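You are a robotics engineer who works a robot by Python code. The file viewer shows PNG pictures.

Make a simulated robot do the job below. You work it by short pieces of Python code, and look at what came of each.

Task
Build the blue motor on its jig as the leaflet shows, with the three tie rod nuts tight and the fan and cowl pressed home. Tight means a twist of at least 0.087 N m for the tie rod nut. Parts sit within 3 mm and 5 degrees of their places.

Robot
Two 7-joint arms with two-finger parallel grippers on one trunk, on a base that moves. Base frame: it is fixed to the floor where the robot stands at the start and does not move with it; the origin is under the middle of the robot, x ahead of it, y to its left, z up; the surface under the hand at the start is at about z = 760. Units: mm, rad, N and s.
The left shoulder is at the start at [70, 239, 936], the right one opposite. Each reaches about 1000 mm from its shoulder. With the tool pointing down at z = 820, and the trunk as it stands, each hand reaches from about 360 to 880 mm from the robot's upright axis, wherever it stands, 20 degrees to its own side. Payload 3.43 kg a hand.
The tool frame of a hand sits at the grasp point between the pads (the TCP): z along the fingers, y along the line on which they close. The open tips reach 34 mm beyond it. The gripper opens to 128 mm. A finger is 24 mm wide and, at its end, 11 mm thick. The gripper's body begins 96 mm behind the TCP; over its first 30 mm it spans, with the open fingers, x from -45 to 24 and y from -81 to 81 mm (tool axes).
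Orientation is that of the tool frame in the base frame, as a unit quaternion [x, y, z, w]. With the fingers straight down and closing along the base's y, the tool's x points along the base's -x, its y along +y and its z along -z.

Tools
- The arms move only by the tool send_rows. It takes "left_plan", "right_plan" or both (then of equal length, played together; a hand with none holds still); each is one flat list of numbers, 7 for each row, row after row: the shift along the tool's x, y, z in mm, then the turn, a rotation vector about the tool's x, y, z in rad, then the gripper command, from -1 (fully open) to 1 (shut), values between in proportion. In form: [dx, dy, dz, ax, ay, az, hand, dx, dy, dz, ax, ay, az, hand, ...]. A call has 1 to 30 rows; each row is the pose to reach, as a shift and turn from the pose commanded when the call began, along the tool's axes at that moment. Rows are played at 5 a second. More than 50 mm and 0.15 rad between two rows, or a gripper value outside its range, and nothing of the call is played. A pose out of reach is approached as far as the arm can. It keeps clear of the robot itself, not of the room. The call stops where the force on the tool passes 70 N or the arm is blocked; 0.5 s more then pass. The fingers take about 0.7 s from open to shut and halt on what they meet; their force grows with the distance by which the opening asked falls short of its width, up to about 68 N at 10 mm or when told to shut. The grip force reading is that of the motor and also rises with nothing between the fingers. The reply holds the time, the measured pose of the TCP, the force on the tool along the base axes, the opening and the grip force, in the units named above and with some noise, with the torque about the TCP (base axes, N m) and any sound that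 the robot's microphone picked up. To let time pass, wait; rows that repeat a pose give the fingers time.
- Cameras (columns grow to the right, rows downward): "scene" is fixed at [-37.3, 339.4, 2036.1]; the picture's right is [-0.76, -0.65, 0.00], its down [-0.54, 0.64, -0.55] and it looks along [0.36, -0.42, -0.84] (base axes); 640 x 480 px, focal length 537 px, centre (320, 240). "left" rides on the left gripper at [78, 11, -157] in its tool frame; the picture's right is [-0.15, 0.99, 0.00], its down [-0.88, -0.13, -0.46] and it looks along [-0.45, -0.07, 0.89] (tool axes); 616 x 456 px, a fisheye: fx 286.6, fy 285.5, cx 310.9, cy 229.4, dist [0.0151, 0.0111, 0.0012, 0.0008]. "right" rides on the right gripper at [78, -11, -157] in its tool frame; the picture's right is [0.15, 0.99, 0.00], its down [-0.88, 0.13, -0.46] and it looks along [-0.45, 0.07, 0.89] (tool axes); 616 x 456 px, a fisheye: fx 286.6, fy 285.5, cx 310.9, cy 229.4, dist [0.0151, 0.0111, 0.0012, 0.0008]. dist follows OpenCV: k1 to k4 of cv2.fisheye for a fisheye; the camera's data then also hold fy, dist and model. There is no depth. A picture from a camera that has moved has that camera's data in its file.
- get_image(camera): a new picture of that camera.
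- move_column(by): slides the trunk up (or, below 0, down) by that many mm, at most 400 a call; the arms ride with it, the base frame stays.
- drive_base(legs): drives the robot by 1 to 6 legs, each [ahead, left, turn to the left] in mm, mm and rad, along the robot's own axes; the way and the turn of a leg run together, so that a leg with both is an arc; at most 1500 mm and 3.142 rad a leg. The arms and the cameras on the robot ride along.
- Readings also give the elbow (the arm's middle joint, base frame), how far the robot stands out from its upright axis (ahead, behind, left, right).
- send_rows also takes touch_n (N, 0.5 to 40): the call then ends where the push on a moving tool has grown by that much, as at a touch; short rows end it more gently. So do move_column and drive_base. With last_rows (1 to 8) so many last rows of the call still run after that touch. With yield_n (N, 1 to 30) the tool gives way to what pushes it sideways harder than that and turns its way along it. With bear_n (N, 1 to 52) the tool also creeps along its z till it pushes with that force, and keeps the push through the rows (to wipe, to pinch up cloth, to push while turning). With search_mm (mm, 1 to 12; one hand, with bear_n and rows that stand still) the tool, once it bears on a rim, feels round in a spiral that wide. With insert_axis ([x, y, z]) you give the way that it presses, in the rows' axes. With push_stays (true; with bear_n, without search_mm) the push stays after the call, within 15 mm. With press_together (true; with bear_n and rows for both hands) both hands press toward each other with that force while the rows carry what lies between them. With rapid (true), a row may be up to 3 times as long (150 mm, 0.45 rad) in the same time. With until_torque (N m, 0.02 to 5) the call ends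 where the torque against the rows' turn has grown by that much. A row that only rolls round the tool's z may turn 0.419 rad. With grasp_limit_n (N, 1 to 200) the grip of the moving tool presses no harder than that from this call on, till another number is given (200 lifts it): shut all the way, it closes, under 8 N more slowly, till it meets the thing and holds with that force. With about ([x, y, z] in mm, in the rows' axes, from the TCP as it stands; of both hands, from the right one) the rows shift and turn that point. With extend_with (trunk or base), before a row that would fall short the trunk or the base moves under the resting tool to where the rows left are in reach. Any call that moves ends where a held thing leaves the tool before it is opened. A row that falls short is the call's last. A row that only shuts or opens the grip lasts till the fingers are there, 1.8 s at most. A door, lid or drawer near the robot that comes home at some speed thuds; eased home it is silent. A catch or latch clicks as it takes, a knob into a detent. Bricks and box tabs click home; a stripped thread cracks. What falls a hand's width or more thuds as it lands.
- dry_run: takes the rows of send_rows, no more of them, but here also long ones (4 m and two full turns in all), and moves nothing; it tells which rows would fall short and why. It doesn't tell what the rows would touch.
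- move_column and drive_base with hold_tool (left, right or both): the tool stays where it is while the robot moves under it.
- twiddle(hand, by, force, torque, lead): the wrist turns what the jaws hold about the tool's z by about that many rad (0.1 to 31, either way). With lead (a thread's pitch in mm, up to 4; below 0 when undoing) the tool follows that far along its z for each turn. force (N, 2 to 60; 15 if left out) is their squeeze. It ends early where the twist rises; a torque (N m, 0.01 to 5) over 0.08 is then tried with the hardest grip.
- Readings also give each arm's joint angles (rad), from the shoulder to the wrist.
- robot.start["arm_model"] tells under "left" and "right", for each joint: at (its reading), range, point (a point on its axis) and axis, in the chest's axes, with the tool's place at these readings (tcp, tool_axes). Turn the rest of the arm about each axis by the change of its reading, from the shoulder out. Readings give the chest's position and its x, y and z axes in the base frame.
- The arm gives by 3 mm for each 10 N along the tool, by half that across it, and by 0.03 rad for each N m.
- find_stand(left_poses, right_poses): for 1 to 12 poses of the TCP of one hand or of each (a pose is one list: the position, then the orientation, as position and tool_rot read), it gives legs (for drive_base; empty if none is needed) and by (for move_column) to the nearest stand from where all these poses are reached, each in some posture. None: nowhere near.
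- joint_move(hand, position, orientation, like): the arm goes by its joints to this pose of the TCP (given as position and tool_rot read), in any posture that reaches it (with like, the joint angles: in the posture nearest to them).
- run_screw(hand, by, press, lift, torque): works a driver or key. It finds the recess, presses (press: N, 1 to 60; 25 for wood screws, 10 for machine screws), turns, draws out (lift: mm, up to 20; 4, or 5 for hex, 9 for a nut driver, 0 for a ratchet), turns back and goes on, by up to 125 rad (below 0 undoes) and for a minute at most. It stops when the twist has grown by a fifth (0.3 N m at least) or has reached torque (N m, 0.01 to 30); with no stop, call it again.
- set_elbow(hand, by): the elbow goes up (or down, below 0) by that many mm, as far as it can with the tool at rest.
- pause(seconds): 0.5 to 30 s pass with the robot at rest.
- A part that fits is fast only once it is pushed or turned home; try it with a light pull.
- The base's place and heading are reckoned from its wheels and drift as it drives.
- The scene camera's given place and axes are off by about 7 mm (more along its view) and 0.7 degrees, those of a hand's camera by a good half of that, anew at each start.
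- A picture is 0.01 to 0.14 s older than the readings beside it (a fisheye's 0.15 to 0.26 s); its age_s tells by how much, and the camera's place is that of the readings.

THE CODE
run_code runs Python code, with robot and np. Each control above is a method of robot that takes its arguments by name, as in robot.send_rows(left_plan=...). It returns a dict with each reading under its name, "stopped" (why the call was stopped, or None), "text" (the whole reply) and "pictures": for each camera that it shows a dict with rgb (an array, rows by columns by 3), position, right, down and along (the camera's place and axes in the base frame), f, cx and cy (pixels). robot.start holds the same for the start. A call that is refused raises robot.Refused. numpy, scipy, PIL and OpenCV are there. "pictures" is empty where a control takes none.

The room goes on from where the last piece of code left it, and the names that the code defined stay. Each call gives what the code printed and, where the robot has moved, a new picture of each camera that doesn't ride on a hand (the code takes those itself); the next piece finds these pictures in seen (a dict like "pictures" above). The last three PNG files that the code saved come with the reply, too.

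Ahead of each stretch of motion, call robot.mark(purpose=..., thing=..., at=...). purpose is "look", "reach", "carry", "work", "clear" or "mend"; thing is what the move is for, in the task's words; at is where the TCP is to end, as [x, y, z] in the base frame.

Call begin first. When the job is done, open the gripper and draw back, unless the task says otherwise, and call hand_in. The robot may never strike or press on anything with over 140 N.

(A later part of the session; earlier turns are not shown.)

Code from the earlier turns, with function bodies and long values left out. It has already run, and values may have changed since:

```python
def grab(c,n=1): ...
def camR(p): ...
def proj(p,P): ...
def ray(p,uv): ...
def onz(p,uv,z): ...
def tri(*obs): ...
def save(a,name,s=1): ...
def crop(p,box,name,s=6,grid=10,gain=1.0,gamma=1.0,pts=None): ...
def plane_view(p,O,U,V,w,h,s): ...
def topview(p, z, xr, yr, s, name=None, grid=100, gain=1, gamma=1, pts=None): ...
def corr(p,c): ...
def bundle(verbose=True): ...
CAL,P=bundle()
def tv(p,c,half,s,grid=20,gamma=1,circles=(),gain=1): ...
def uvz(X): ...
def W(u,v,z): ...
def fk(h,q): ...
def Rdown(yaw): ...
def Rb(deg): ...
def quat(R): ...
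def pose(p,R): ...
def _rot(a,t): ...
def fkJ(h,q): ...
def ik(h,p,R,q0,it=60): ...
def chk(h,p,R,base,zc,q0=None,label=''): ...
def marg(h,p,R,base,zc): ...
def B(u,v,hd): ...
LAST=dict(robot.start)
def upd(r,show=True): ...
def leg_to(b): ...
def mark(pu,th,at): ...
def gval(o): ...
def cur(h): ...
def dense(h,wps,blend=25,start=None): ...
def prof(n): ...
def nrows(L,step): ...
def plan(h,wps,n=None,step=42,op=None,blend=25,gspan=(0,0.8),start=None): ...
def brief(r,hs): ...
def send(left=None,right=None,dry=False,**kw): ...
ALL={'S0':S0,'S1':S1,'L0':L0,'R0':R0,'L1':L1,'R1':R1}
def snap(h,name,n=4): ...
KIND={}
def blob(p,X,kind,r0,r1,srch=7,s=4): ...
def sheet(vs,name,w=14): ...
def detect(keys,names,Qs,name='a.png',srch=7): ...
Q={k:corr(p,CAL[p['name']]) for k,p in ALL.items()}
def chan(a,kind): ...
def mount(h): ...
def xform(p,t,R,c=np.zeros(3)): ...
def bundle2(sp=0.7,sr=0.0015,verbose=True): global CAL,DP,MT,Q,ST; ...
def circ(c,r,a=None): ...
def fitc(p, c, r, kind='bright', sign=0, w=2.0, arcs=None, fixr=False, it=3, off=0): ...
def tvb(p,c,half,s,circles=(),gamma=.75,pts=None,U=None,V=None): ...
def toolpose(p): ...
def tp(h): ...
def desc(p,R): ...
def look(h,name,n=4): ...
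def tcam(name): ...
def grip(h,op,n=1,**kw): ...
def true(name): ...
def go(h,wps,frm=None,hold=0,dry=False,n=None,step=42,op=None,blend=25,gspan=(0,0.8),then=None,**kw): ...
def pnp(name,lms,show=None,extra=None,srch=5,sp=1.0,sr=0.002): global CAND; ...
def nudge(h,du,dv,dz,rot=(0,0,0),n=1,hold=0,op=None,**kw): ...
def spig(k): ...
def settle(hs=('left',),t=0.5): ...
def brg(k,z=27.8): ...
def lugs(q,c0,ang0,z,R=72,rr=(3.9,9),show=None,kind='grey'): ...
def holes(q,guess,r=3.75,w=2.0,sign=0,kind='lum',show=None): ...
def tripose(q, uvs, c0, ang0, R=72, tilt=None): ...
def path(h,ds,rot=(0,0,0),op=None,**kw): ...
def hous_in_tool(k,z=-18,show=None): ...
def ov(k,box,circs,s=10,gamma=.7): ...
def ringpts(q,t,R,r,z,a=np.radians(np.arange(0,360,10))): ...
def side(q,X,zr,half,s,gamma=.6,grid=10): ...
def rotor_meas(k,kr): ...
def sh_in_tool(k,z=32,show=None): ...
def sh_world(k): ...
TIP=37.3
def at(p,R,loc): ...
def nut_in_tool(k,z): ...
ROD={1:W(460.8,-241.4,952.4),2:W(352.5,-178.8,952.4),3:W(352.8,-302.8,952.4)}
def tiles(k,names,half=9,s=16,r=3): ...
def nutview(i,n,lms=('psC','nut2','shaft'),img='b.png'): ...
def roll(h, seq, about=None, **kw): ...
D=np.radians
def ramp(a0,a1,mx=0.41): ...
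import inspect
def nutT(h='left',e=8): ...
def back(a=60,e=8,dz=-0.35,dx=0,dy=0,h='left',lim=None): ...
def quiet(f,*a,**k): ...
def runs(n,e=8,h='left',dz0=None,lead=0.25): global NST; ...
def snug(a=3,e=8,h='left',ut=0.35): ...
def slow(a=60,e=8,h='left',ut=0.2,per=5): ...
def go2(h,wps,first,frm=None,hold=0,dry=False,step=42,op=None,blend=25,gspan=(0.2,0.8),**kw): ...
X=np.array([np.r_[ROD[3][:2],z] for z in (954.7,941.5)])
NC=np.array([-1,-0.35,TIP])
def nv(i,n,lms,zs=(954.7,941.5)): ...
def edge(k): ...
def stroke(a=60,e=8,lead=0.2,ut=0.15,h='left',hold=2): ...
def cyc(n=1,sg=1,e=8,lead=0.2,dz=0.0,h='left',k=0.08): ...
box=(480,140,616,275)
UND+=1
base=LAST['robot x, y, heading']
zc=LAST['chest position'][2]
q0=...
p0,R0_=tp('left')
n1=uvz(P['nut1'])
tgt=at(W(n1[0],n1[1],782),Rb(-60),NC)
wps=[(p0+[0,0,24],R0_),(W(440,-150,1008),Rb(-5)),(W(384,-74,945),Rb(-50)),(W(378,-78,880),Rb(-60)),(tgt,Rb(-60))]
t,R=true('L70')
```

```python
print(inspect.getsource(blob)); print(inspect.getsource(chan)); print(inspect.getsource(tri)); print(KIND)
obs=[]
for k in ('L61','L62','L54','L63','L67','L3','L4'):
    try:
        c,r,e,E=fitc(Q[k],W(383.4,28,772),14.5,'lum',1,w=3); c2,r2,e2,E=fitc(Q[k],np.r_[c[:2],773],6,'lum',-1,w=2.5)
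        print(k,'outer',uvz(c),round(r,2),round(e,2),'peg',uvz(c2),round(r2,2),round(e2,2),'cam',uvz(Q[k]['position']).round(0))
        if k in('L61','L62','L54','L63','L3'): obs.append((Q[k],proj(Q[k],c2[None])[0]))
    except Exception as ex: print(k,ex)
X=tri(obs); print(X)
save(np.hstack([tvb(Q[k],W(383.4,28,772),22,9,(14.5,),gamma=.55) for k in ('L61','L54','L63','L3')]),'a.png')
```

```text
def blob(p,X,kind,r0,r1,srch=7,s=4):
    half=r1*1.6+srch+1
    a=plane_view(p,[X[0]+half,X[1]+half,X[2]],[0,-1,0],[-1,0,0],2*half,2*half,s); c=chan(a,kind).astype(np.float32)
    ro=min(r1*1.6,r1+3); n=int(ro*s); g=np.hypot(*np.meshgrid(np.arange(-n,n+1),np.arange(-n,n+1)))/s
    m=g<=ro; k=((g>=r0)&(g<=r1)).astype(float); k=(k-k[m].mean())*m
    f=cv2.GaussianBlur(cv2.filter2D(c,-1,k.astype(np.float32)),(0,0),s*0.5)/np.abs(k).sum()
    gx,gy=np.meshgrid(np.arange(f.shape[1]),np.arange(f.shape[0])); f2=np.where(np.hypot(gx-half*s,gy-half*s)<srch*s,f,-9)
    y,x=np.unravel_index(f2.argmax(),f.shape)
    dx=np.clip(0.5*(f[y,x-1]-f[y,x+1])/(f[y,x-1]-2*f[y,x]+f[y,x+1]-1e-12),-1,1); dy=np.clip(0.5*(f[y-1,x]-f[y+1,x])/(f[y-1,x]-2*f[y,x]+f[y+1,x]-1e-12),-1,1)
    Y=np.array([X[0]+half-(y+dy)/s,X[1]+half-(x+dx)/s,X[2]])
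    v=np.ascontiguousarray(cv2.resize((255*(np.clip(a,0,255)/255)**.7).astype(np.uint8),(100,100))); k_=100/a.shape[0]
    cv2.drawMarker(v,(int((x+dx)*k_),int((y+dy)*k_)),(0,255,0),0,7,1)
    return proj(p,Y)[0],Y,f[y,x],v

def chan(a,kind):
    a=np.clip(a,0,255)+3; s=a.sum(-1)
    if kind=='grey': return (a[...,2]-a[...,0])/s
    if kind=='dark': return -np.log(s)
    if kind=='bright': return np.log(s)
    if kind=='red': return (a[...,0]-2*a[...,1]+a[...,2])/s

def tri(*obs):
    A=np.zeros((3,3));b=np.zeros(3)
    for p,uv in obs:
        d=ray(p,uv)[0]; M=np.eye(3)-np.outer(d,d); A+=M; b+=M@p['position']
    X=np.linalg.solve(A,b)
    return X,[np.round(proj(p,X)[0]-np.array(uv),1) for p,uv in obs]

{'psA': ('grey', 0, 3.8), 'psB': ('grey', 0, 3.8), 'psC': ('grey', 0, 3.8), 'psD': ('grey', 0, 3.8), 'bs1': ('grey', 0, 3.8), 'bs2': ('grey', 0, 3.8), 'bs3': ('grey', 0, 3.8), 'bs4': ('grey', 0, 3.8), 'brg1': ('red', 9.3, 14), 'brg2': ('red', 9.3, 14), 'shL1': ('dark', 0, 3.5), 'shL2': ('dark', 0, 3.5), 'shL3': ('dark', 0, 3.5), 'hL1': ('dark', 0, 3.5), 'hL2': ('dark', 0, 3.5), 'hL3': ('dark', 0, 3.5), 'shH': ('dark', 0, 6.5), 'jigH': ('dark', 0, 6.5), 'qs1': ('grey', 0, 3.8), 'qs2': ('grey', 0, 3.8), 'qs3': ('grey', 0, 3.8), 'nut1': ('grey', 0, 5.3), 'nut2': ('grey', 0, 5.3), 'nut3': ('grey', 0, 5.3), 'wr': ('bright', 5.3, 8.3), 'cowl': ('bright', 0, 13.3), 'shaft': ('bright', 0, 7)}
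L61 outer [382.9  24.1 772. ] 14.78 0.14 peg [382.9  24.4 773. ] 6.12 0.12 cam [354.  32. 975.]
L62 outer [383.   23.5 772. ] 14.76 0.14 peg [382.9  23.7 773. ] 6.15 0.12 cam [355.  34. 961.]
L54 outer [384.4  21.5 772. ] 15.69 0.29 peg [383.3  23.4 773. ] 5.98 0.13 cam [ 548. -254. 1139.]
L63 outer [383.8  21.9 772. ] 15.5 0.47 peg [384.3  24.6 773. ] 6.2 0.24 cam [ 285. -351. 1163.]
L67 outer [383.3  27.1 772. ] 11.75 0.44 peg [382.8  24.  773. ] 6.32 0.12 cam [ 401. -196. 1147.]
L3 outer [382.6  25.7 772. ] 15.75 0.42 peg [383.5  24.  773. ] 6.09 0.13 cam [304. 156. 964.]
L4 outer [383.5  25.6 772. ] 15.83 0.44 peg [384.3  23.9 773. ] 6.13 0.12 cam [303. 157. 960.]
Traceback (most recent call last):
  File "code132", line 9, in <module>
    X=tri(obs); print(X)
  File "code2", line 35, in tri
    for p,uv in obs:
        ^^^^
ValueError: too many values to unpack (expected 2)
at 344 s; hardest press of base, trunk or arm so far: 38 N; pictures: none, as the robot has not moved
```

```python
X,e=tri(*obs); print(uvz(X),e)
P['peg']=W(383.1,24.0,773); KIND['peg']=('bright',0,6.1)
pnp('L70',['nut1','peg','psB'],sp=1.5,sr=0.003); t,R=true('L70'); print('tip',uvz(t+R@NC))
assert abs(uvz(t+R@NC)[2]-782.5)<3
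tgt=at(W(n1[0],n1[1],767.8),Rb(-60),NC)
r=go('left',[(tgt,Rb(-60))],frm='L70',hold=1,step=12,then=0,grasp_limit_n=20)
look('left','L71',6); pnp('L71',['peg','psB'],show='a.png',sp=1.5,sr=0.003)
t,R=true('L71'); print('tip',uvz(t+R@NC))
save(np.hstack([crop(ALL[k],(285,185,335,235),None,s=14,gamma=.7) for k in ('L62','L71')]),'b.png')
save(np.hstack([tvb(Q[k],W(352.8,-178.6,954.7),10,20,(3,),gamma=.7) for k in ('L63','L67','R67','R58')]),'c.png')
```

```text
[383.3  24.  773.1] [array([0.4, 0.8]), array([ 0.8, -0.1]), array([-0.3,  0. ]), array([ 0.2, -0.5]), array([-0.1, -0.1])]
L70 true [376.7 -79.3 822. ] yaw -59.48 tilt [ 3.3 -0.6] {'nut1': [0.1, 0.0], 'peg': [0.0, -0.1], 'psB': [-0.2, 0.1]}
tip [377.  -80.4 784.7]
t 345.4 stopped: None
  left uvz [379.  -82.8 804.7] yaw -60.43 tilt(u,v mrad) [0. 0.] F [-0.8  0.1  6.3] T [-0.   -0.03 -0.06] open 9.3 grip 20.5 q [ 1.54  0.27 -1.92  2.07  1.36 -1.28  0.77] elb [ 426.  234. 1143.]
   left_mean force : [-0.08, 0.3, 4.47]
   right_mean force : [-0.11, 0.25, 0.02]
   left joints allow a turn about the tool's z of : [3.84, -2.269]
   hardest press of base, trunk or arm so far : 38 N
L71 tool by cam [377.6 -80.9 804.6] yaw -60.56 tilt [0.7 0.4]
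L71 true [378.1 -81.9 803.1] yaw -60.34 tilt [ 0.9 -0.2] {'peg': [-0.1, -0.0], 'psB': [0.2, 0.1]}
tip [378.3 -83.  765.8]
at 345 s; hardest press of base, trunk or arm so far: 38 N; pictures: scene, a.png, b.png, c.png
```

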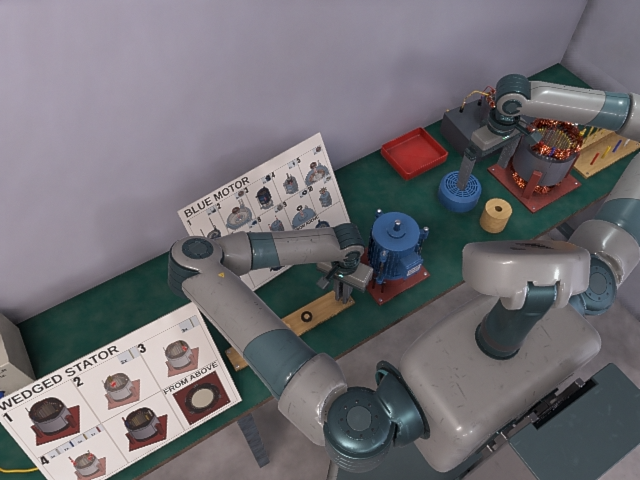

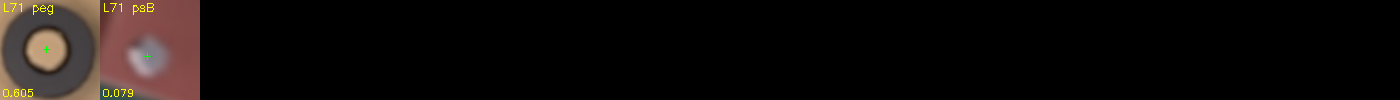

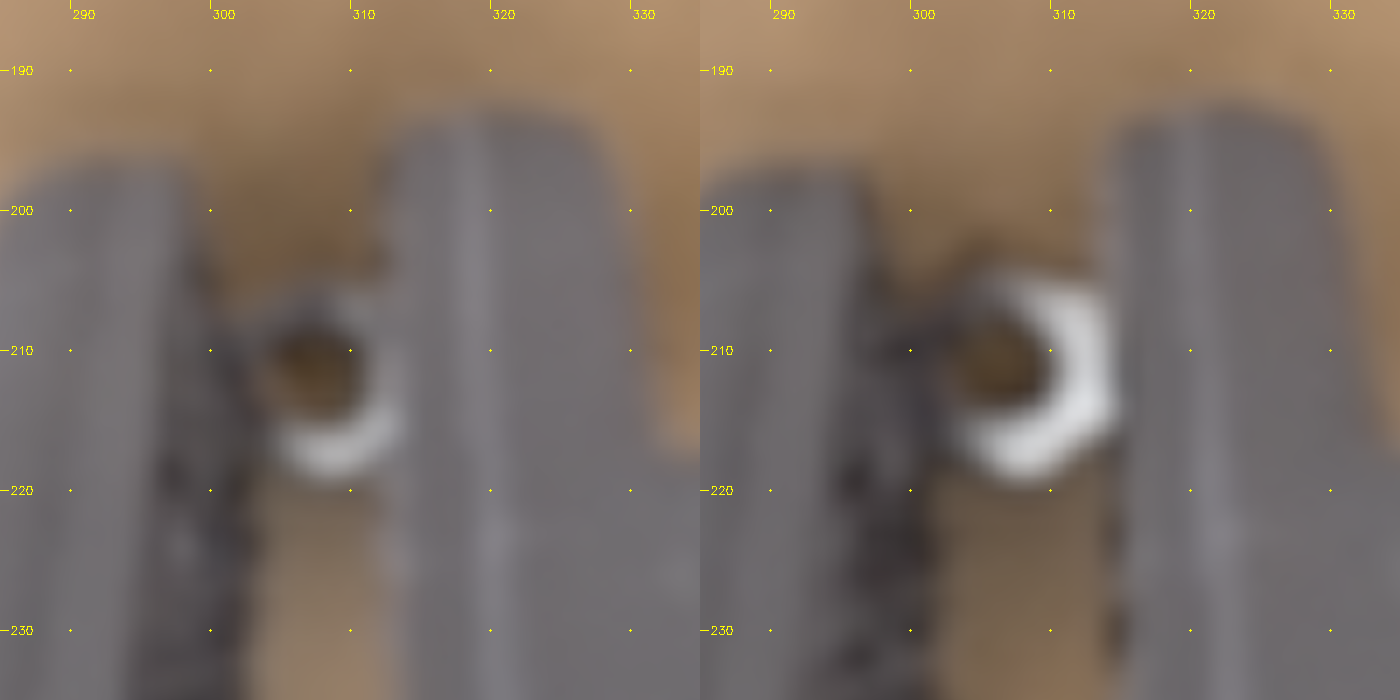

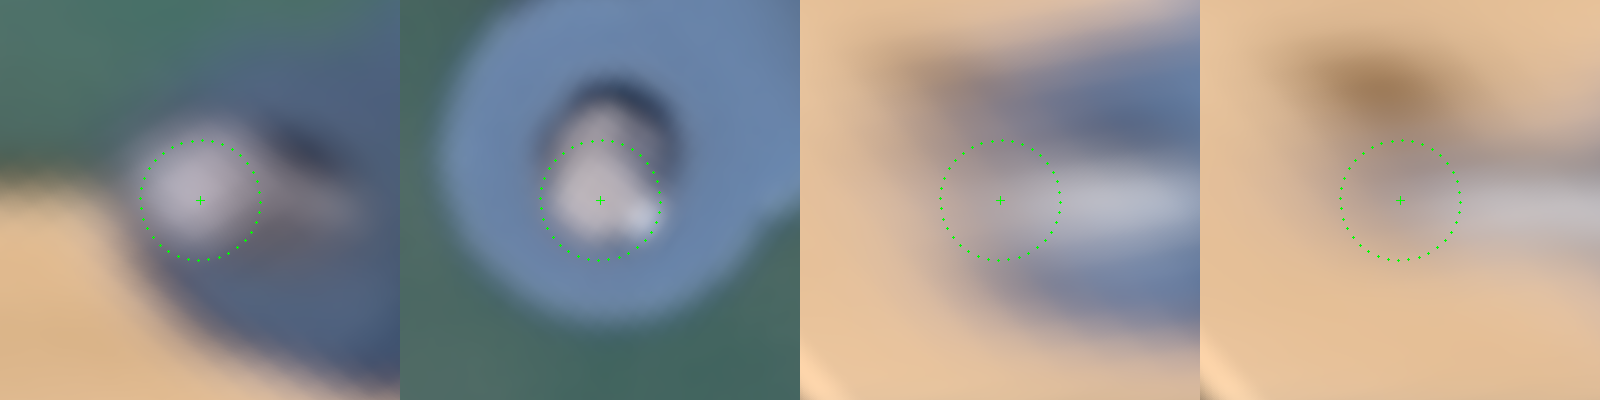

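```python
ROD[2]=W(353.2,-178.6,954.7)
p0,R0_=true('L71')
tgt=at(W(353.2,-178.6,964),Rb(42),NC)
wps=[(p0+[0,0,60],R0_),(W(376,-80,950),Rb(-50)),(W(366,-115,1022),Rb(0)),(W(355,-170,1022),Rb(36)),(tgt,Rb(42))]
mark('carry','tie rod nut',tgt-[0,0,14])
r=go('left',wps,frm=(p0-[0,0,1.3],R0_),hold=2,step=48,blend=16)
nv(72,2,['psB','psA','bs1','bs2','peg','shaft','cowl','wr','psD'])
save(ALL['L72']['rgb'],'c.png',2)
```

```text
t 349.3 stopped: None
  left uvz [ 352.  -178.5 1001.8] yaw 41.55 tilt(u,v mrad) [1.5 5.5] F [ 0.   0.9 -0.3] T [-0.02  0.03  0.01] open 9.3 grip 20.9 q [ 1.98  0.05 -1.77  1.98  1.88 -1.26  2.56] elb [ 402.  139. 1335.]
   left_mean force : [-0.46, -0.52, -0.32]
   right_mean force : [-0.25, 0.21, -0.03]
   left joints allow a turn about the tool's z of : [5.585, -1.047]
   hardest press of base, trunk or arm so far : 38 N
L72 tool by cam [ 352.2 -178.7 1002.1] yaw 41.52 tilt [-0.1  5. ]
L72 true [ 352.7 -180.4 1003.4] yaw 41.21 tilt [-0.2  7.2] {'psB': [0.2, 0.5], 'psA': [1.4, -0.4], 'bs1': [0.1, 0.0], 'bs2': [0.1, -0.0], 'peg': [-0.1, 0.1], 'shaft': [-0.5, -0.1], 'cowl': [-0.2, -0.0], 'wr': [-0.3, -0.1], 'psD': [0.2, 0.1]}
R72 tool by cam [ 400.6 -519.3 1002. ] yaw -0.01 tilt [1.9 2.7]
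R72 true [ 400.9 -519.4 1001.6] yaw -0.07 tilt [1.5 2.3] {'psC': [-0.1, 0.6], 'psD': [-0.2, -0.2], 'qs1': [0.1, 0.0], 'qs2': [0.2, 0.0], 'qs3': [-0.1, -0.2], 'cowl': [0.0, -0.1]}
tip centre [ 353.7 -179.7  966.1]
at 349 s; hardest press of base, trunk or arm so far: 38 N; pictures: scene, a.png, b.png, c.png
```

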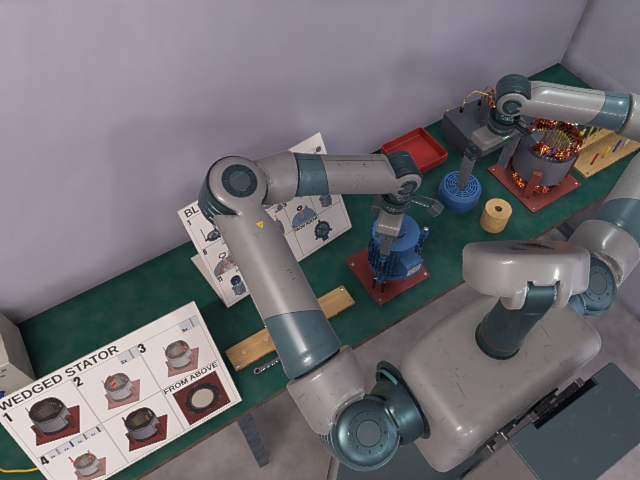

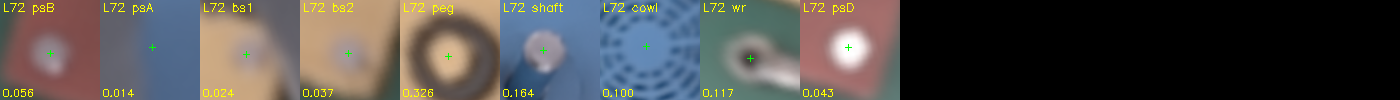

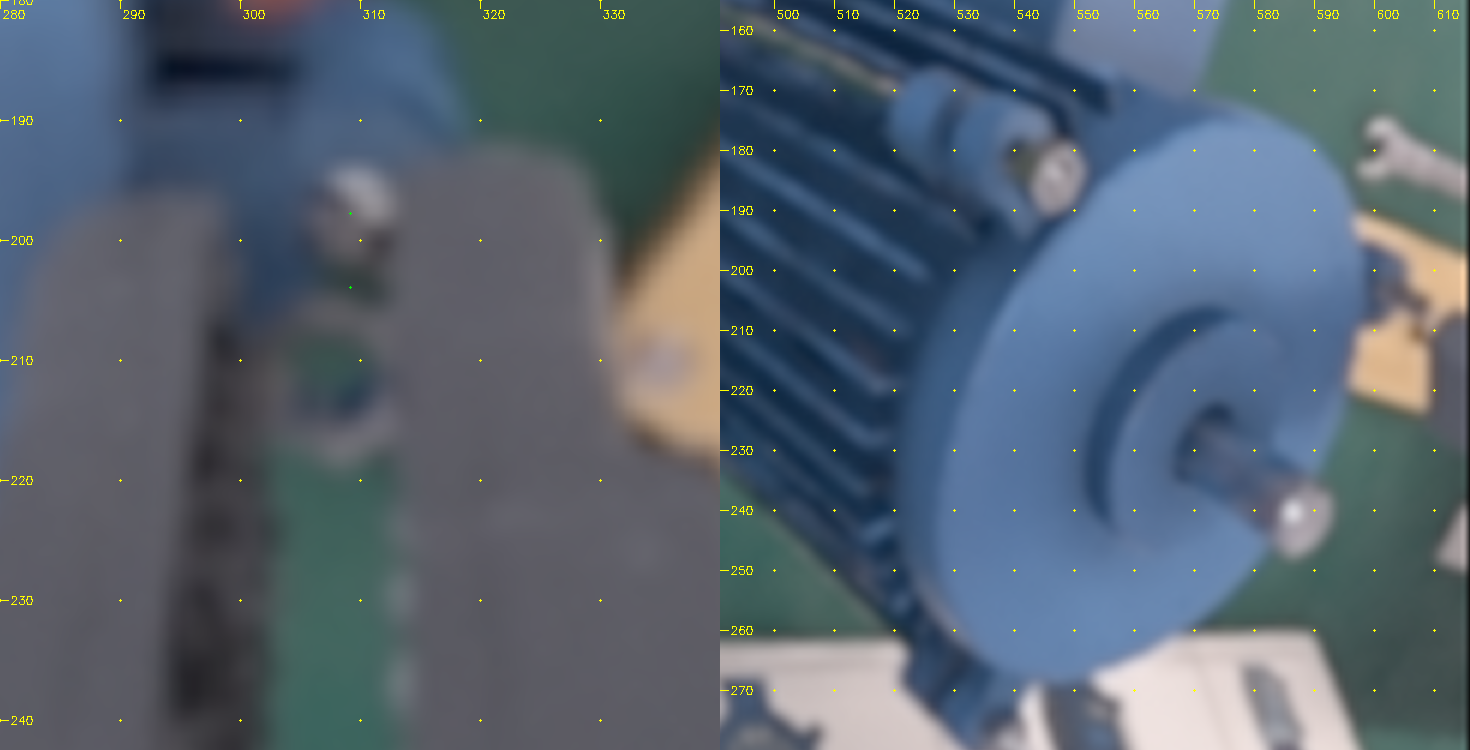

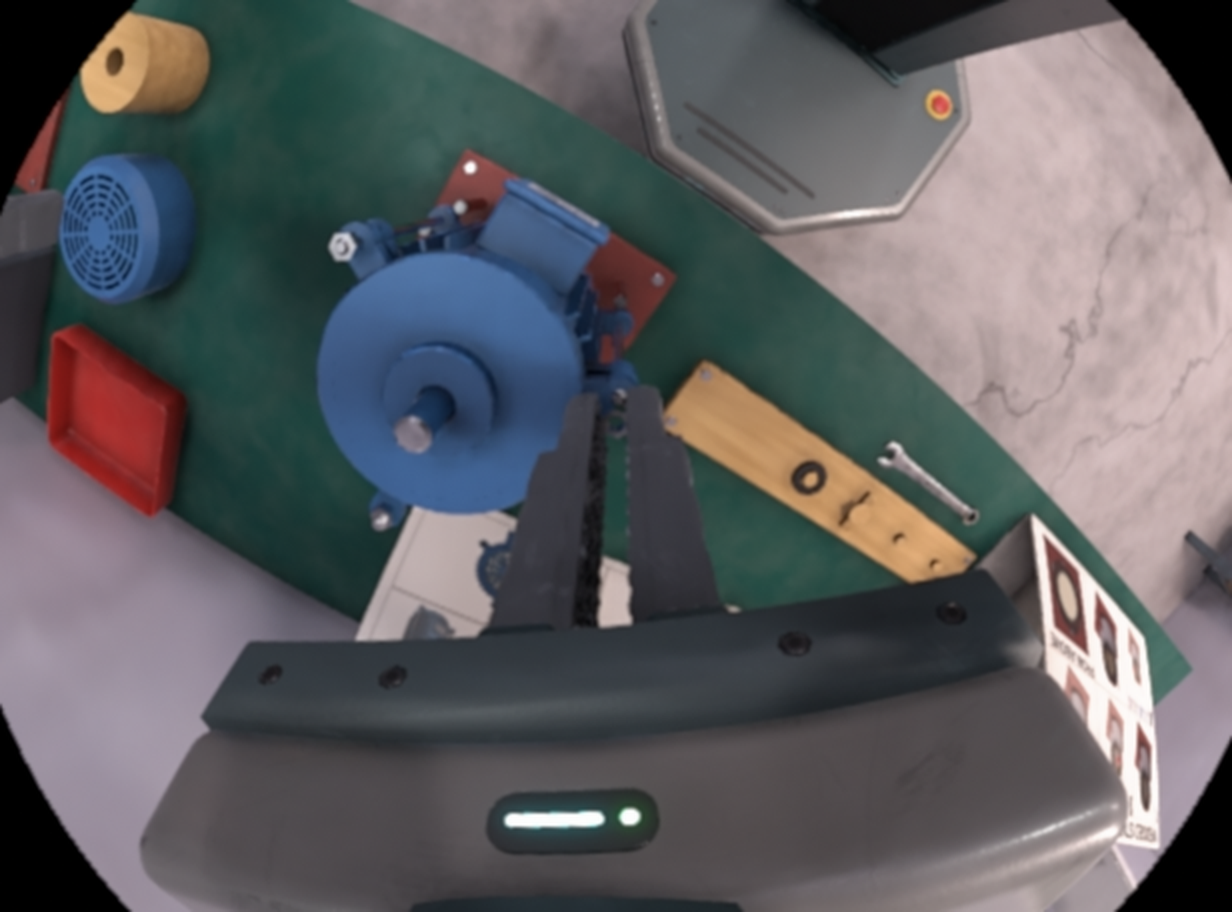

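```python
LM2=['psB','bs1','bs2','peg','shaft','cowl','wr','psD']
pnp('L72',LM2,sp=1.5,sr=0.003)
t,R=true('L72'); nl=onz(tcam('L72'),(307.6,211.6),31.6)[0]; c=uvz(t+R@np.r_[nl[:2],TIP]); print(nl,c)
du,dv=353.2-c[0],-178.6-c[1]; dz=949.0-c[2]; print(du,dv,dz)
r=path('left',[(du,dv,z) for z in (-4,-8,-10,-12,-14,dz+1,dz,dz,dz)],touch_n=4)
nv(73,2,LM2)
```

```text
L72 true [ 352.7 -180.5 1003.5] yaw 41.21 tilt [0.4 7.2] {'psB': [0.3, 0.4], 'bs1': [0.1, -0.0], 'bs2': [0.2, -0.1], 'peg': [-0.0, 0.0], 'shaft': [-0.4, -0.1], 'cowl': [-0.1, -0.1], 'wr': [-0.3, -0.1], 'psD': [0.2, 0.0]}
[-0.224 -0.124 31.6  ] [ 352.9 -180.1  966.2]
0.30000000000001137 1.5 -17.200000000000045
t 351.6 stopped: stopped in row 9 (left hand): the force on the tool changed by as much as was asked; the commanded pose now lies on the row's line, as far along as the tool got
  left uvz [ 354.3 -177.6  985.7] yaw 41.91 tilt(u,v mrad) [-3.   5.2] F [ 0.1  2.2 -0.6] T [0.02 0.04 0.02] open 9.3 grip 21.0 q [ 1.96  0.05 -1.79  1.99  1.85 -1.25  2.58] elb [ 406.  138. 1324.]
   left_mean force : [-0.05, 2.07, 3.49]
   right_mean force : [0.32, 0.09, -0.05]
   left joints allow a turn about the tool's z of : [5.585, -0.873]
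   hardest press of base, trunk or arm so far : 38 N
   stopped in row 9 (left hand) : the force on the tool changed by as much as was asked; the commanded pose now lies on the row's line, as far along as the tool got
L73 tool by cam [ 354.2 -177.2  986.1] yaw 42.11 tilt [0.6 6.9]
L73 true [ 353.2 -179.6  985.9] yaw 42.07 tilt [-0.9  7.8] {'psB': [0.3, 0.5], 'bs1': [0.6, -0.2], 'bs2': [0.1, 0.1], 'peg': [-0.1, -0.3], 'shaft': [-0.5, -0.1], 'cowl': [-0.2, 0.0], 'wr': [-0.3, -0.1], 'psD': [0.3, 0.2]}
R73 tool by cam [ 400.7 -519.2 1001.9] yaw -0.02 tilt [1.7 2.6]
R73 true [ 400.9 -519.2 1001.6] yaw -0.05 tilt [1.2 2. ] {'psC': [-0.2, 0.5], 'psD': [-0.1, -0.2], 'qs1': [0.2, -0.1], 'qs2': [0.3, 0.1], 'qs3': [-0.2, -0.1], 'cowl': [0.0, -0.2]}
tip centre [ 354.1 -178.9  948.6]
at 352 s; hardest press of base, trunk or arm so far: 38 N; pictures: scene, a.png, b.png
```

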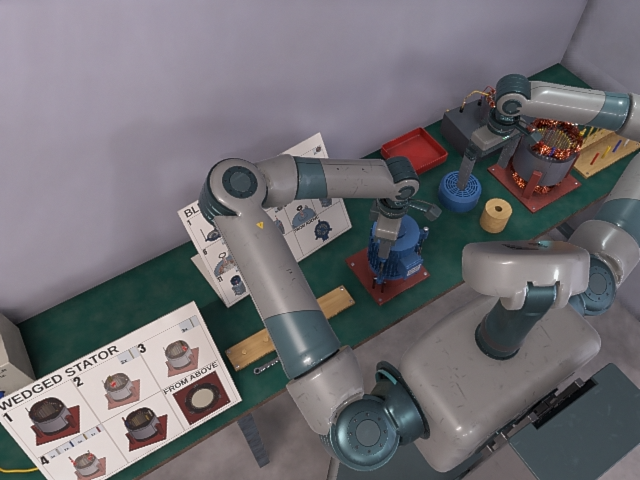

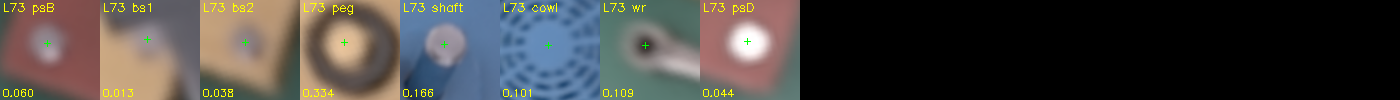

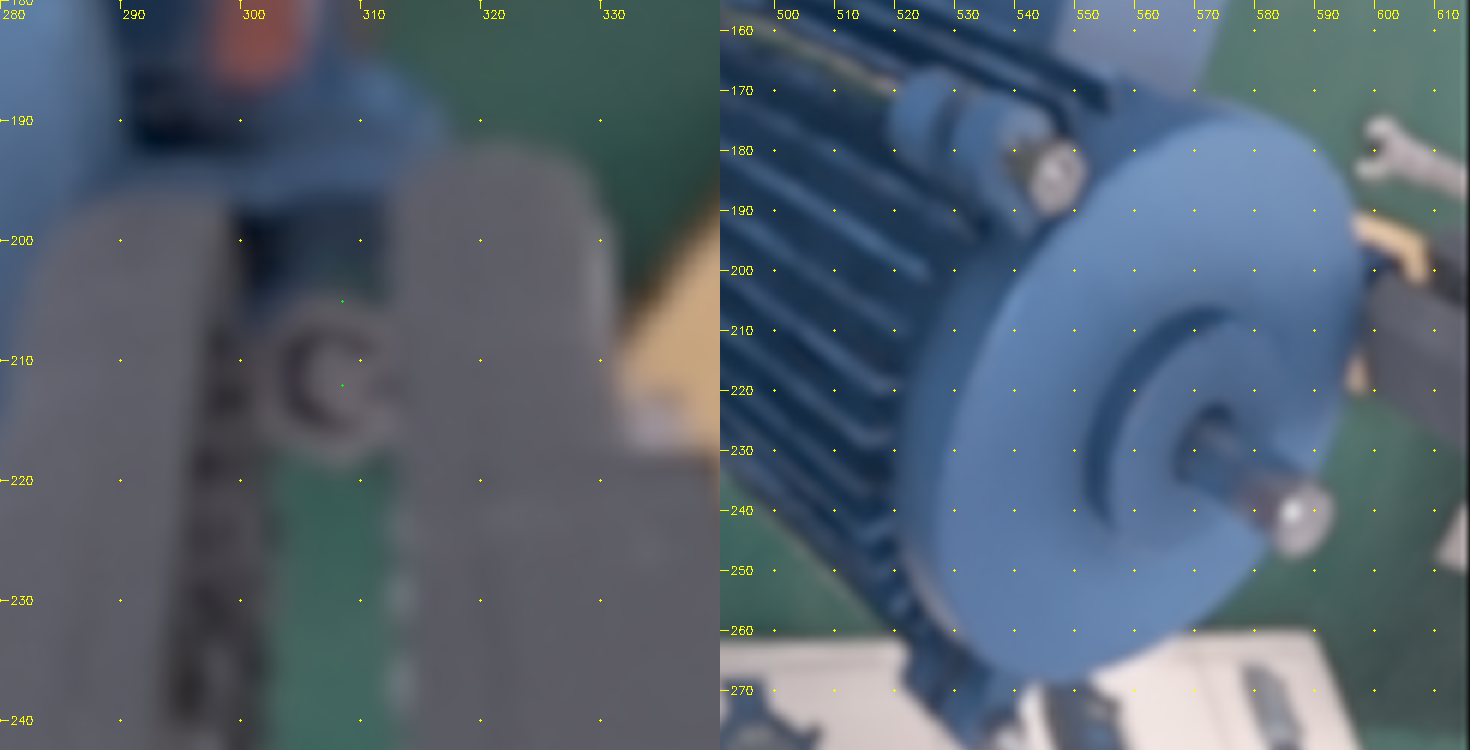

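```python
def rep(r,h='left',e=0):
    T,F=nutT(h,e); pc=tp(h)[0]
    print('t',r['time_s'],desc(*cur(h)),'tipz cam %.1f'%(pc[2]-TIP),'open',LAST[h+'_opening'],LAST[h+'_grip_force'],F.round(1),'twist %.3f'%T,'j7',LAST[h+'_joint angles'][6],'elb',round(LAST[h+'_elbow'][2]),r['stopped'],[k for k in r if k not in robot.start and 'mean' not in k and 'allow' not in k and 'hardest' not in k])
    return T,F
def lfwd(a=300,push=0.0,lead=1.15,ut=0.25):
    A,Fr=ramp(0,D(a)); seq=[(x,min(push,0.5*(i+1))+lead*x/(2*np.pi),None) for i,x in enumerate(A)]; seq+=[seq[-1]]*2
    r=quiet(roll,'left',seq,until_torque=ut); T,F=rep(r); return r,T,F
def lback(a=300,up=1.0,k=0.08,lat=None):
    T,F=nutT('left',0); dx,dy=(k*F[0],k*F[1]) if lat is None else lat
    A,Fr=ramp(0,-D(a)); seq=[(0,-up*.7,16,dx,dy)]+[(x,-up,16,dx,dy) for x in A]; seq+=[seq[-1],(A[-1],-up,0,dx,dy)]
    r=quiet(roll,'left',seq); T,F=rep(r); return r,T,F
nl=onz(tcam('L73'),(308.6,212),985.9-954.7)[0]; dx,dy=nl[0]+1,nl[1]+0.35; print(dx,dy)
mark('work','tie rod nut',cur('left')[0])
r=quiet(roll,'left',[(0,0,15),(0,-2.0,15,dx,dy),(0,-2.0,15,dx,dy),(0,-2.0,0,dx,dy)],grasp_limit_n=16); rep(r)
TOT=0
if 8.3<LAST['left_opening']<10.4:
    r,T,F=lfwd(300,push=0.8); TOT+=300
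nv(74,2,['psA','psB','psC','bs1','bs2','peg','shaft','cowl'])
```

```text
0.5382045098193657 0.9174374104271589
t 353.1 [ 352.5 -177.6  988.3] yaw 42.02 tilt [3.2 6.5] tipz cam 951.1 open 9.1 33.6 [-0.1 -0.  -0.3] twist -0.030 j7 2.585 elb 1325 None []
t 356.4 [ 351.9 -177.6  986.8] yaw 101.64 tilt [0.6 8.9] tipz cam 950.2 open 9.1 33.2 [-0.9  3.5 -2.7] twist 0.000 j7 -2.59 elb 1204 None []
L74 tool by cam [ 353.2 -178.1  987.5] yaw 101.59 tilt [-3.2  7. ]
L74 true [ 355.5 -177.9  987. ] yaw 101.28 tilt [-1.4 10.9] {'psB': [-0.1, 0.8], 'bs1': [3.8, -0.1], 'peg': [-1.0, -0.1], 'shaft': [0.0, -0.1]}
R74 tool by cam [ 400.3 -519.3 1002.1] yaw -0.02 tilt [2.5 2.7]
R74 true [ 400.3 -519.1 1002. ] yaw -0.05 tilt [1.9 2.2] {'psC': [-0.0, 0.3], 'psD': [-0.3, -0.1], 'qs1': [0.1, -0.1], 'qs2': [0.2, 0.1], 'qs3': [-0.1, -0.1], 'cowl': [0.0, -0.1]}
tip centre [ 355.6 -176.4  949.7]
at 356 s; hardest press of base, trunk or arm so far: 38 N; pictures: scene, a.png, b.png
```

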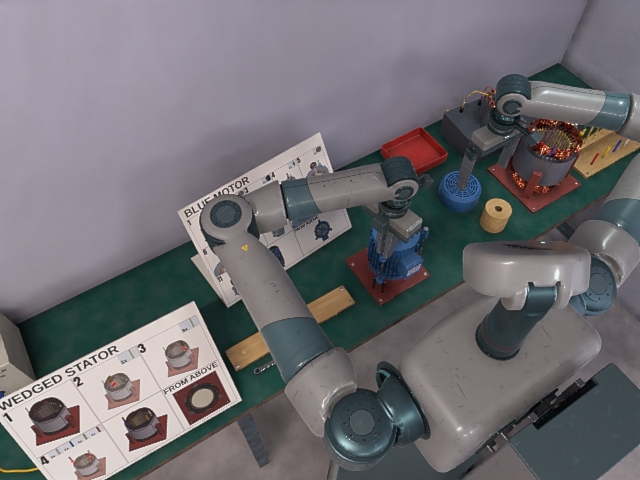

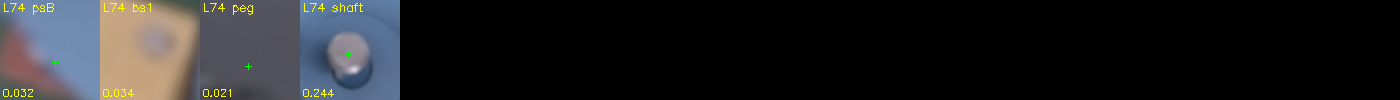

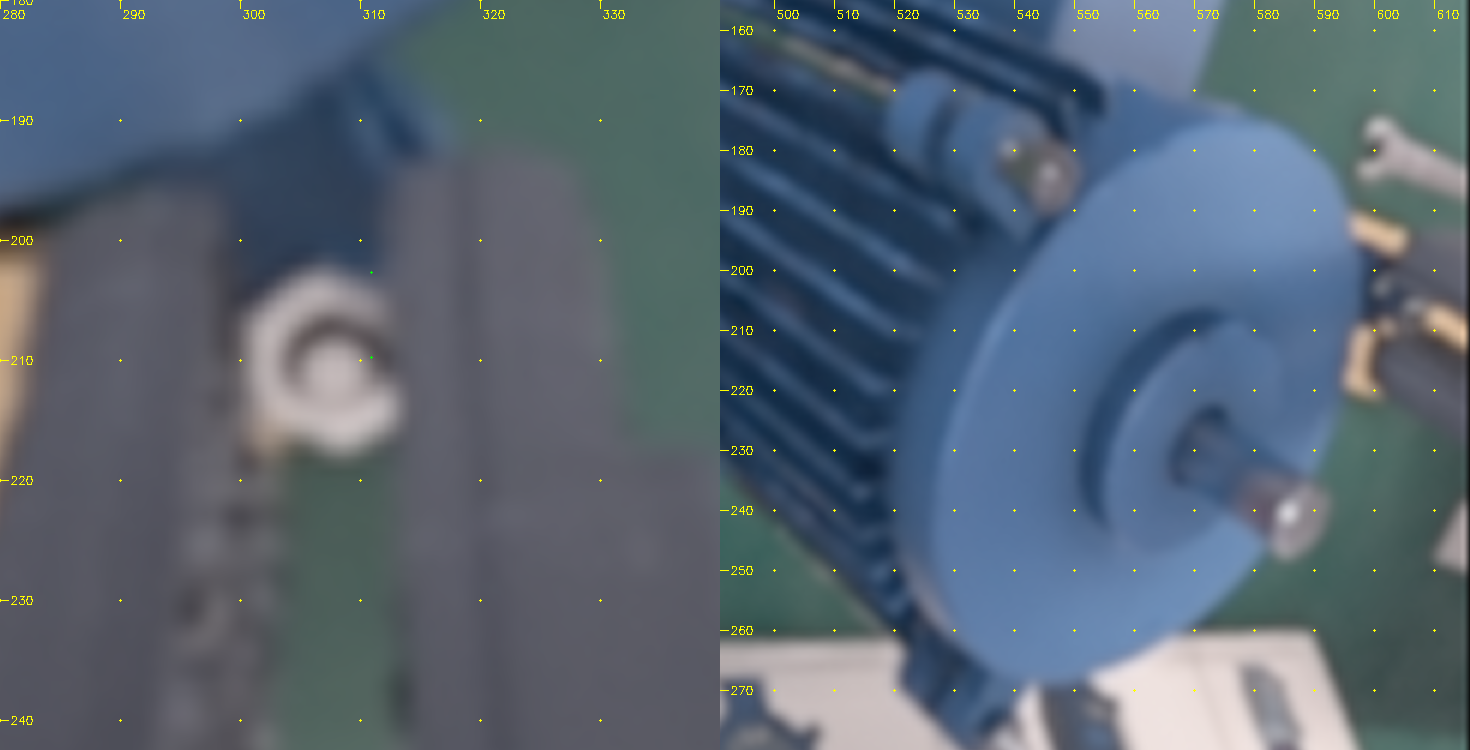

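```python
for i,up in enumerate((0.5,0.96,0.9)):
    r,T,F=lback(300,up=up)
    if r['stopped'] or not 8.0<LAST['left_opening']<10.4 or np.linalg.norm(F)>8: print('check');break
    r,T,F=lfwd(300); TOT+=300
    if r['stopped'] or np.linalg.norm(F)>8: print('check');break
print(TOT)
look('left','L75',6);look('right','R75',6)
save(np.hstack([crop(ALL[k],(285,185,335,235),None,s=14,gamma=.8) for k in ('L74','L75')]),'b.png')
```

```text
t 361.6 [ 352.2 -178.1  987.2] yaw 42.25 tilt [1.4 5.5] tipz cam 949.6 open 9.1 35.5 [ 0.2  0.3 -0. ] twist 0.010 j7 2.594 elb 1316 None []
t 365.0 [ 352.1 -177.5  986. ] yaw 101.96 tilt [-1.5  5.5] tipz cam 947.7 open 9.0 35.2 [0.8 2.3 0.2] twist 0.020 j7 -2.58 elb 1201 None []
t 369.8 [ 352.  -178.2  985.4] yaw 42.25 tilt [-2.   3.5] tipz cam 948.8 open 9.1 33.6 [-0.2 -0.2  0.3] twist 0.000 j7 2.597 elb 1315 None []
t 373.6 [ 351.7 -178.3  985.1] yaw 101.80 tilt [3.7 2.5] tipz cam 947.3 open 9.1 33.4 [2.7 0.3 0.1] twist -0.010 j7 -2.578 elb 1201 None []
t 378.4 [ 351.8 -178.3  986.3] yaw 42.13 tilt [-2.3  7.9] tipz cam 949.6 open 9.0 32.3 [-0.2 -0.5  0.1] twist -0.030 j7 2.595 elb 1313 None []
t 381.8 [ 351.8 -178.7  986.3] yaw 102.21 tilt [2.  3.5] tipz cam 948.8 open 9.1 32.7 [ 1.4 -0.6 -2.1] twist 0.000 j7 -2.571 elb 1203 None []
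1200
L75 tool by cam [ 351.6 -177.5  986.1] yaw 102.35 tilt [1.3 4.4]
R75 tool by cam [ 400.8 -519.3 1001.8] yaw -0.01 tilt [1.7 2.6]
at 382 s; hardest press of base, trunk or arm so far: 38 N; pictures: scene, b.png
```

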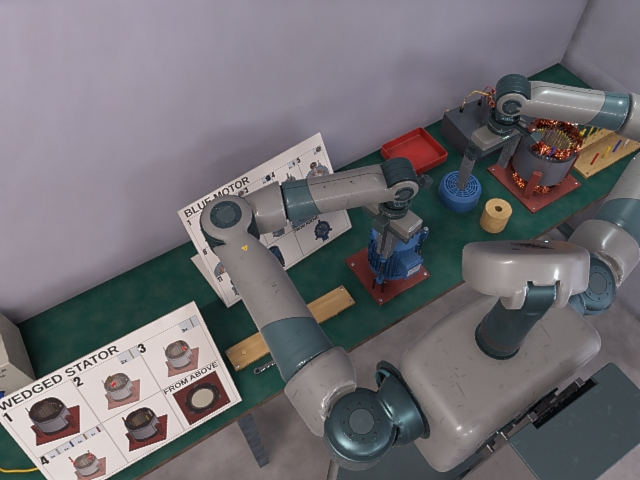

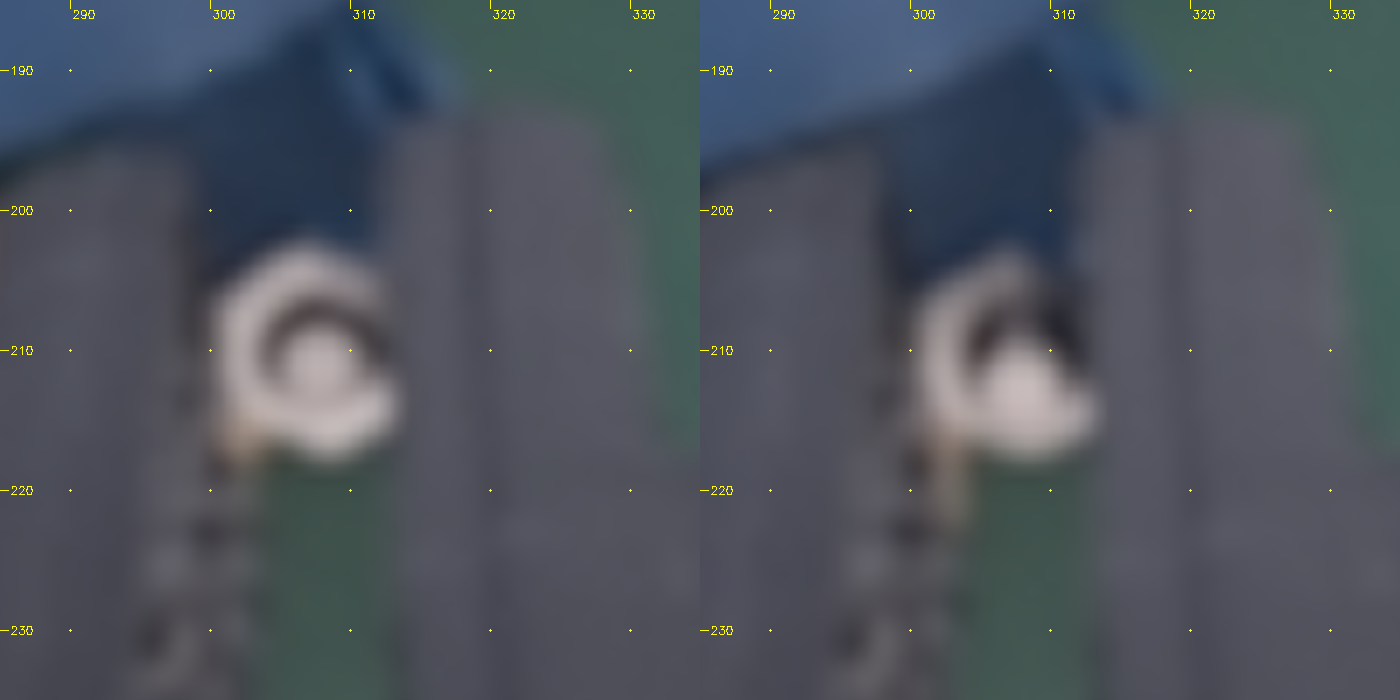

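```python
r,T,F=lback(300,up=0.85); yaw=42
if not r['stopped'] and 8.0<LAST['left_opening']<10.4 and np.linalg.norm(F)<8:
    r,T,F=lfwd(252); TOT+=252; yaw=-210
def toshort(a,e,down=5.0):
    T,F=nutT('left',0); dx,dy=0.08*F[0],0.08*F[1]
    A,Fr=ramp(0,-D(a)); seq=[(0,-0.7,15.5,dx,dy)]+[(x,-0.9,15.5,dx,dy) for x in A]
    ex=e*np.array([np.cos(A[-1]),np.sin(A[-1])])
    seq+=[(A[-1],-0.9,15.5,dx+.7*ex[0],dy+.7*ex[1]),(A[-1],-0.3,15.5,dx+ex[0],dy+ex[1])]+[(A[-1],down,15.5,dx+ex[0],dy+ex[1])]*3
    r=quiet(roll,'left',seq); rep(r,e=e); return r
if yaw==-210 and not r['stopped'] and 8.0<LAST['left_opening']<10.4:
    toshort(180,8,4.5)
    nv(76,2,['psA','psB','psD','bs1','bs2','peg','shaft','cowl'])
```

```text
t 386.4 [ 350.4 -179.   987.4] yaw 42.02 tilt [ 0.2 11.7] tipz cam 951.0 open 5.0 11.2 [ 0.1 -0.  -0.6] twist 0.010 j7 2.597 elb 1312 None []
at 386 s; hardest press of base, trunk or arm so far: 38 N; pictures: scene
```

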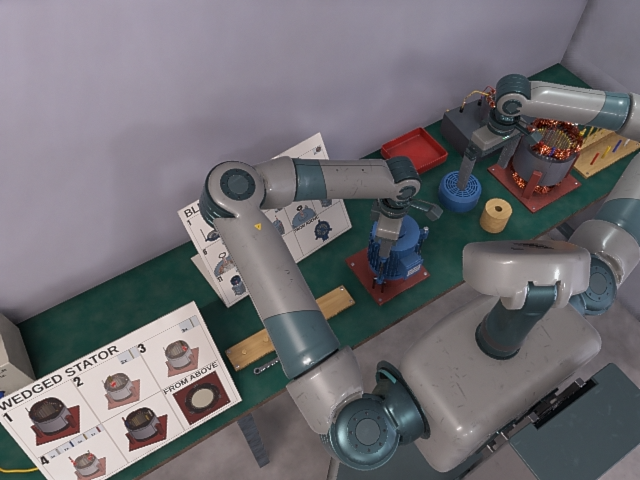

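```python
nv(76,2,LM2)
```

```text
L76 tool by cam [ 351.7 -178.7  988.3] yaw 42.05 tilt [ 0.3 10.2]
L76 true [ 351.7 -180.5  987. ] yaw 42.04 tilt [ 1.3 11.2] {'psB': [0.3, 0.2], 'bs2': [0.2, -0.0], 'peg': [0.0, -0.1], 'shaft': [-0.4, -0.2], 'cowl': [-0.2, 0.2], 'wr': [-0.5, -0.2], 'psD': [0.6, 0.2]}
R76 tool by cam [ 400.3 -519.1 1002.1] yaw -0.01 tilt [2.3 2.6]
R76 true [ 400.7 -519.2 1001.7] yaw -0.06 tilt [1.8 1.9] {'psC': [-0.2, 0.4], 'psD': [-0.1, -0.1], 'qs1': [0.1, 0.0], 'qs2': [0.3, 0.1], 'qs3': [-0.1, -0.1], 'cowl': [0.0, -0.1]}
tip centre [ 352.8 -179.7  949.7]
at 386 s; hardest press of base, trunk or arm so far: 38 N; pictures: a.png, b.png
```

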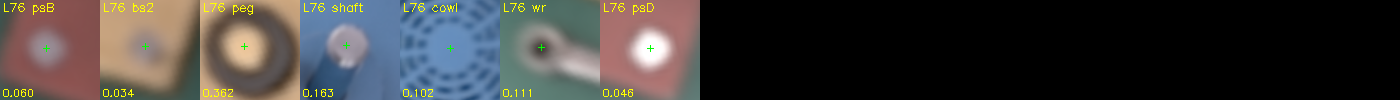

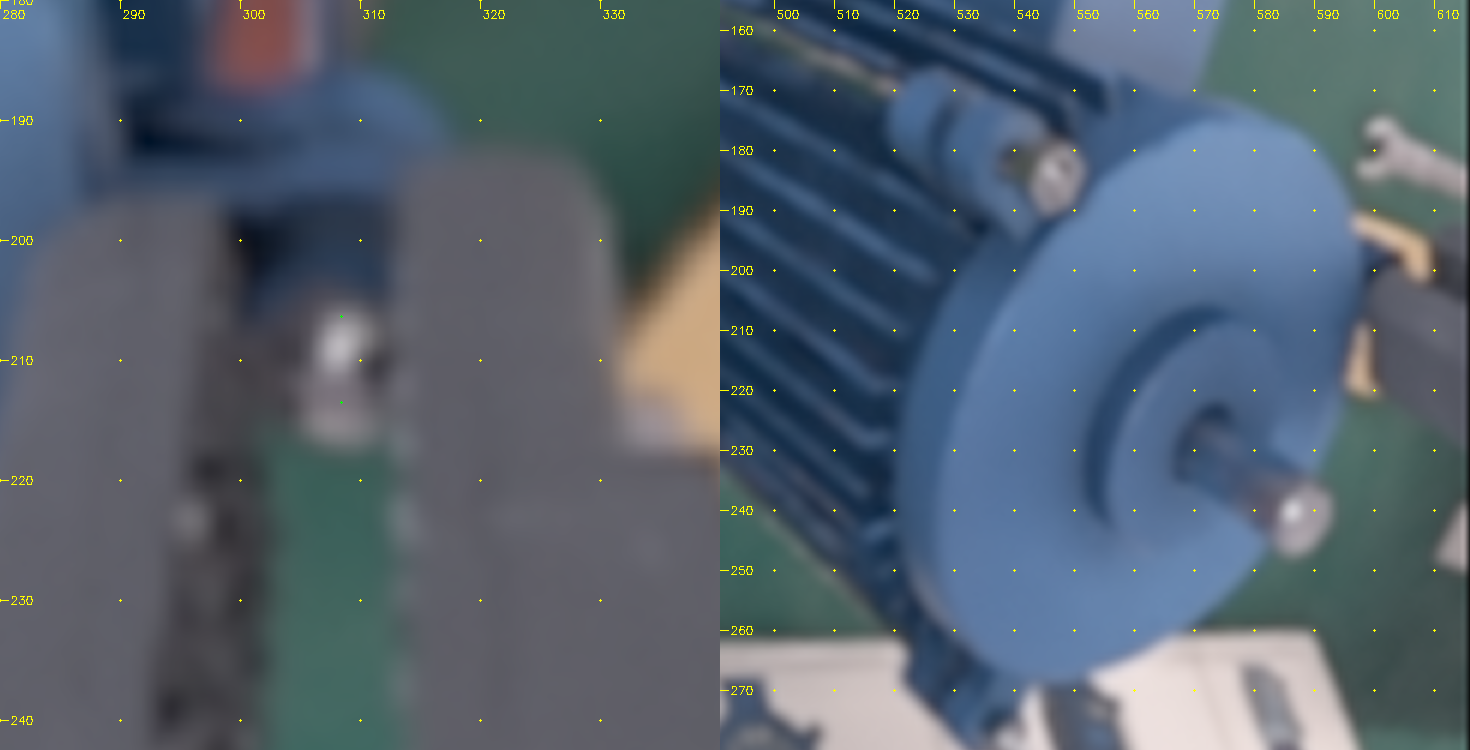

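```python
toshort(-72,8,6.2)
nv(77,2,['psA','psB','psD','bs1','bs2','peg','cowl'])
```

```text
t 389.0 [ 344.3 -175.7  980.5] yaw -29.78 tilt [-3.8  2.4] tipz cam 942.9 open 15.5 0.0 [-0.3  0.1 -0.1] twist 0.019 j7 1.395 elb 1274 None []
L77 tool by cam [ 344.2 -173.9  980.2] yaw -29.80 tilt [-1.1  1. ]
L77 true [ 344.6 -173.6  980.9] yaw -29.96 tilt [0.  1.2] {'psA': [0.0, -0.1], 'psB': [0.2, 0.3], 'psD': [-1.0, -0.4], 'bs1': [0.2, 0.1], 'bs2': [0.3, 0.2], 'peg': [-0.3, -0.2]}
R77 tool by cam [ 400.8 -519.4 1001.8] yaw -0.02 tilt [1.9 2.7]
R77 true [ 400.9 -519.3 1001.6] yaw -0.06 tilt [1.  2.2] {'psC': [-0.2, 0.2], 'psD': [-0.1, -0.1], 'qs1': [0.1, 0.0], 'qs2': [0.2, 0.0], 'qs3': [-0.1, -0.2], 'cowl': [0.1, -0.1]}
tip centre [ 345.3 -174.3  943.6]
at 389 s; hardest press of base, trunk or arm so far: 38 N; pictures: scene, a.png, b.png
```

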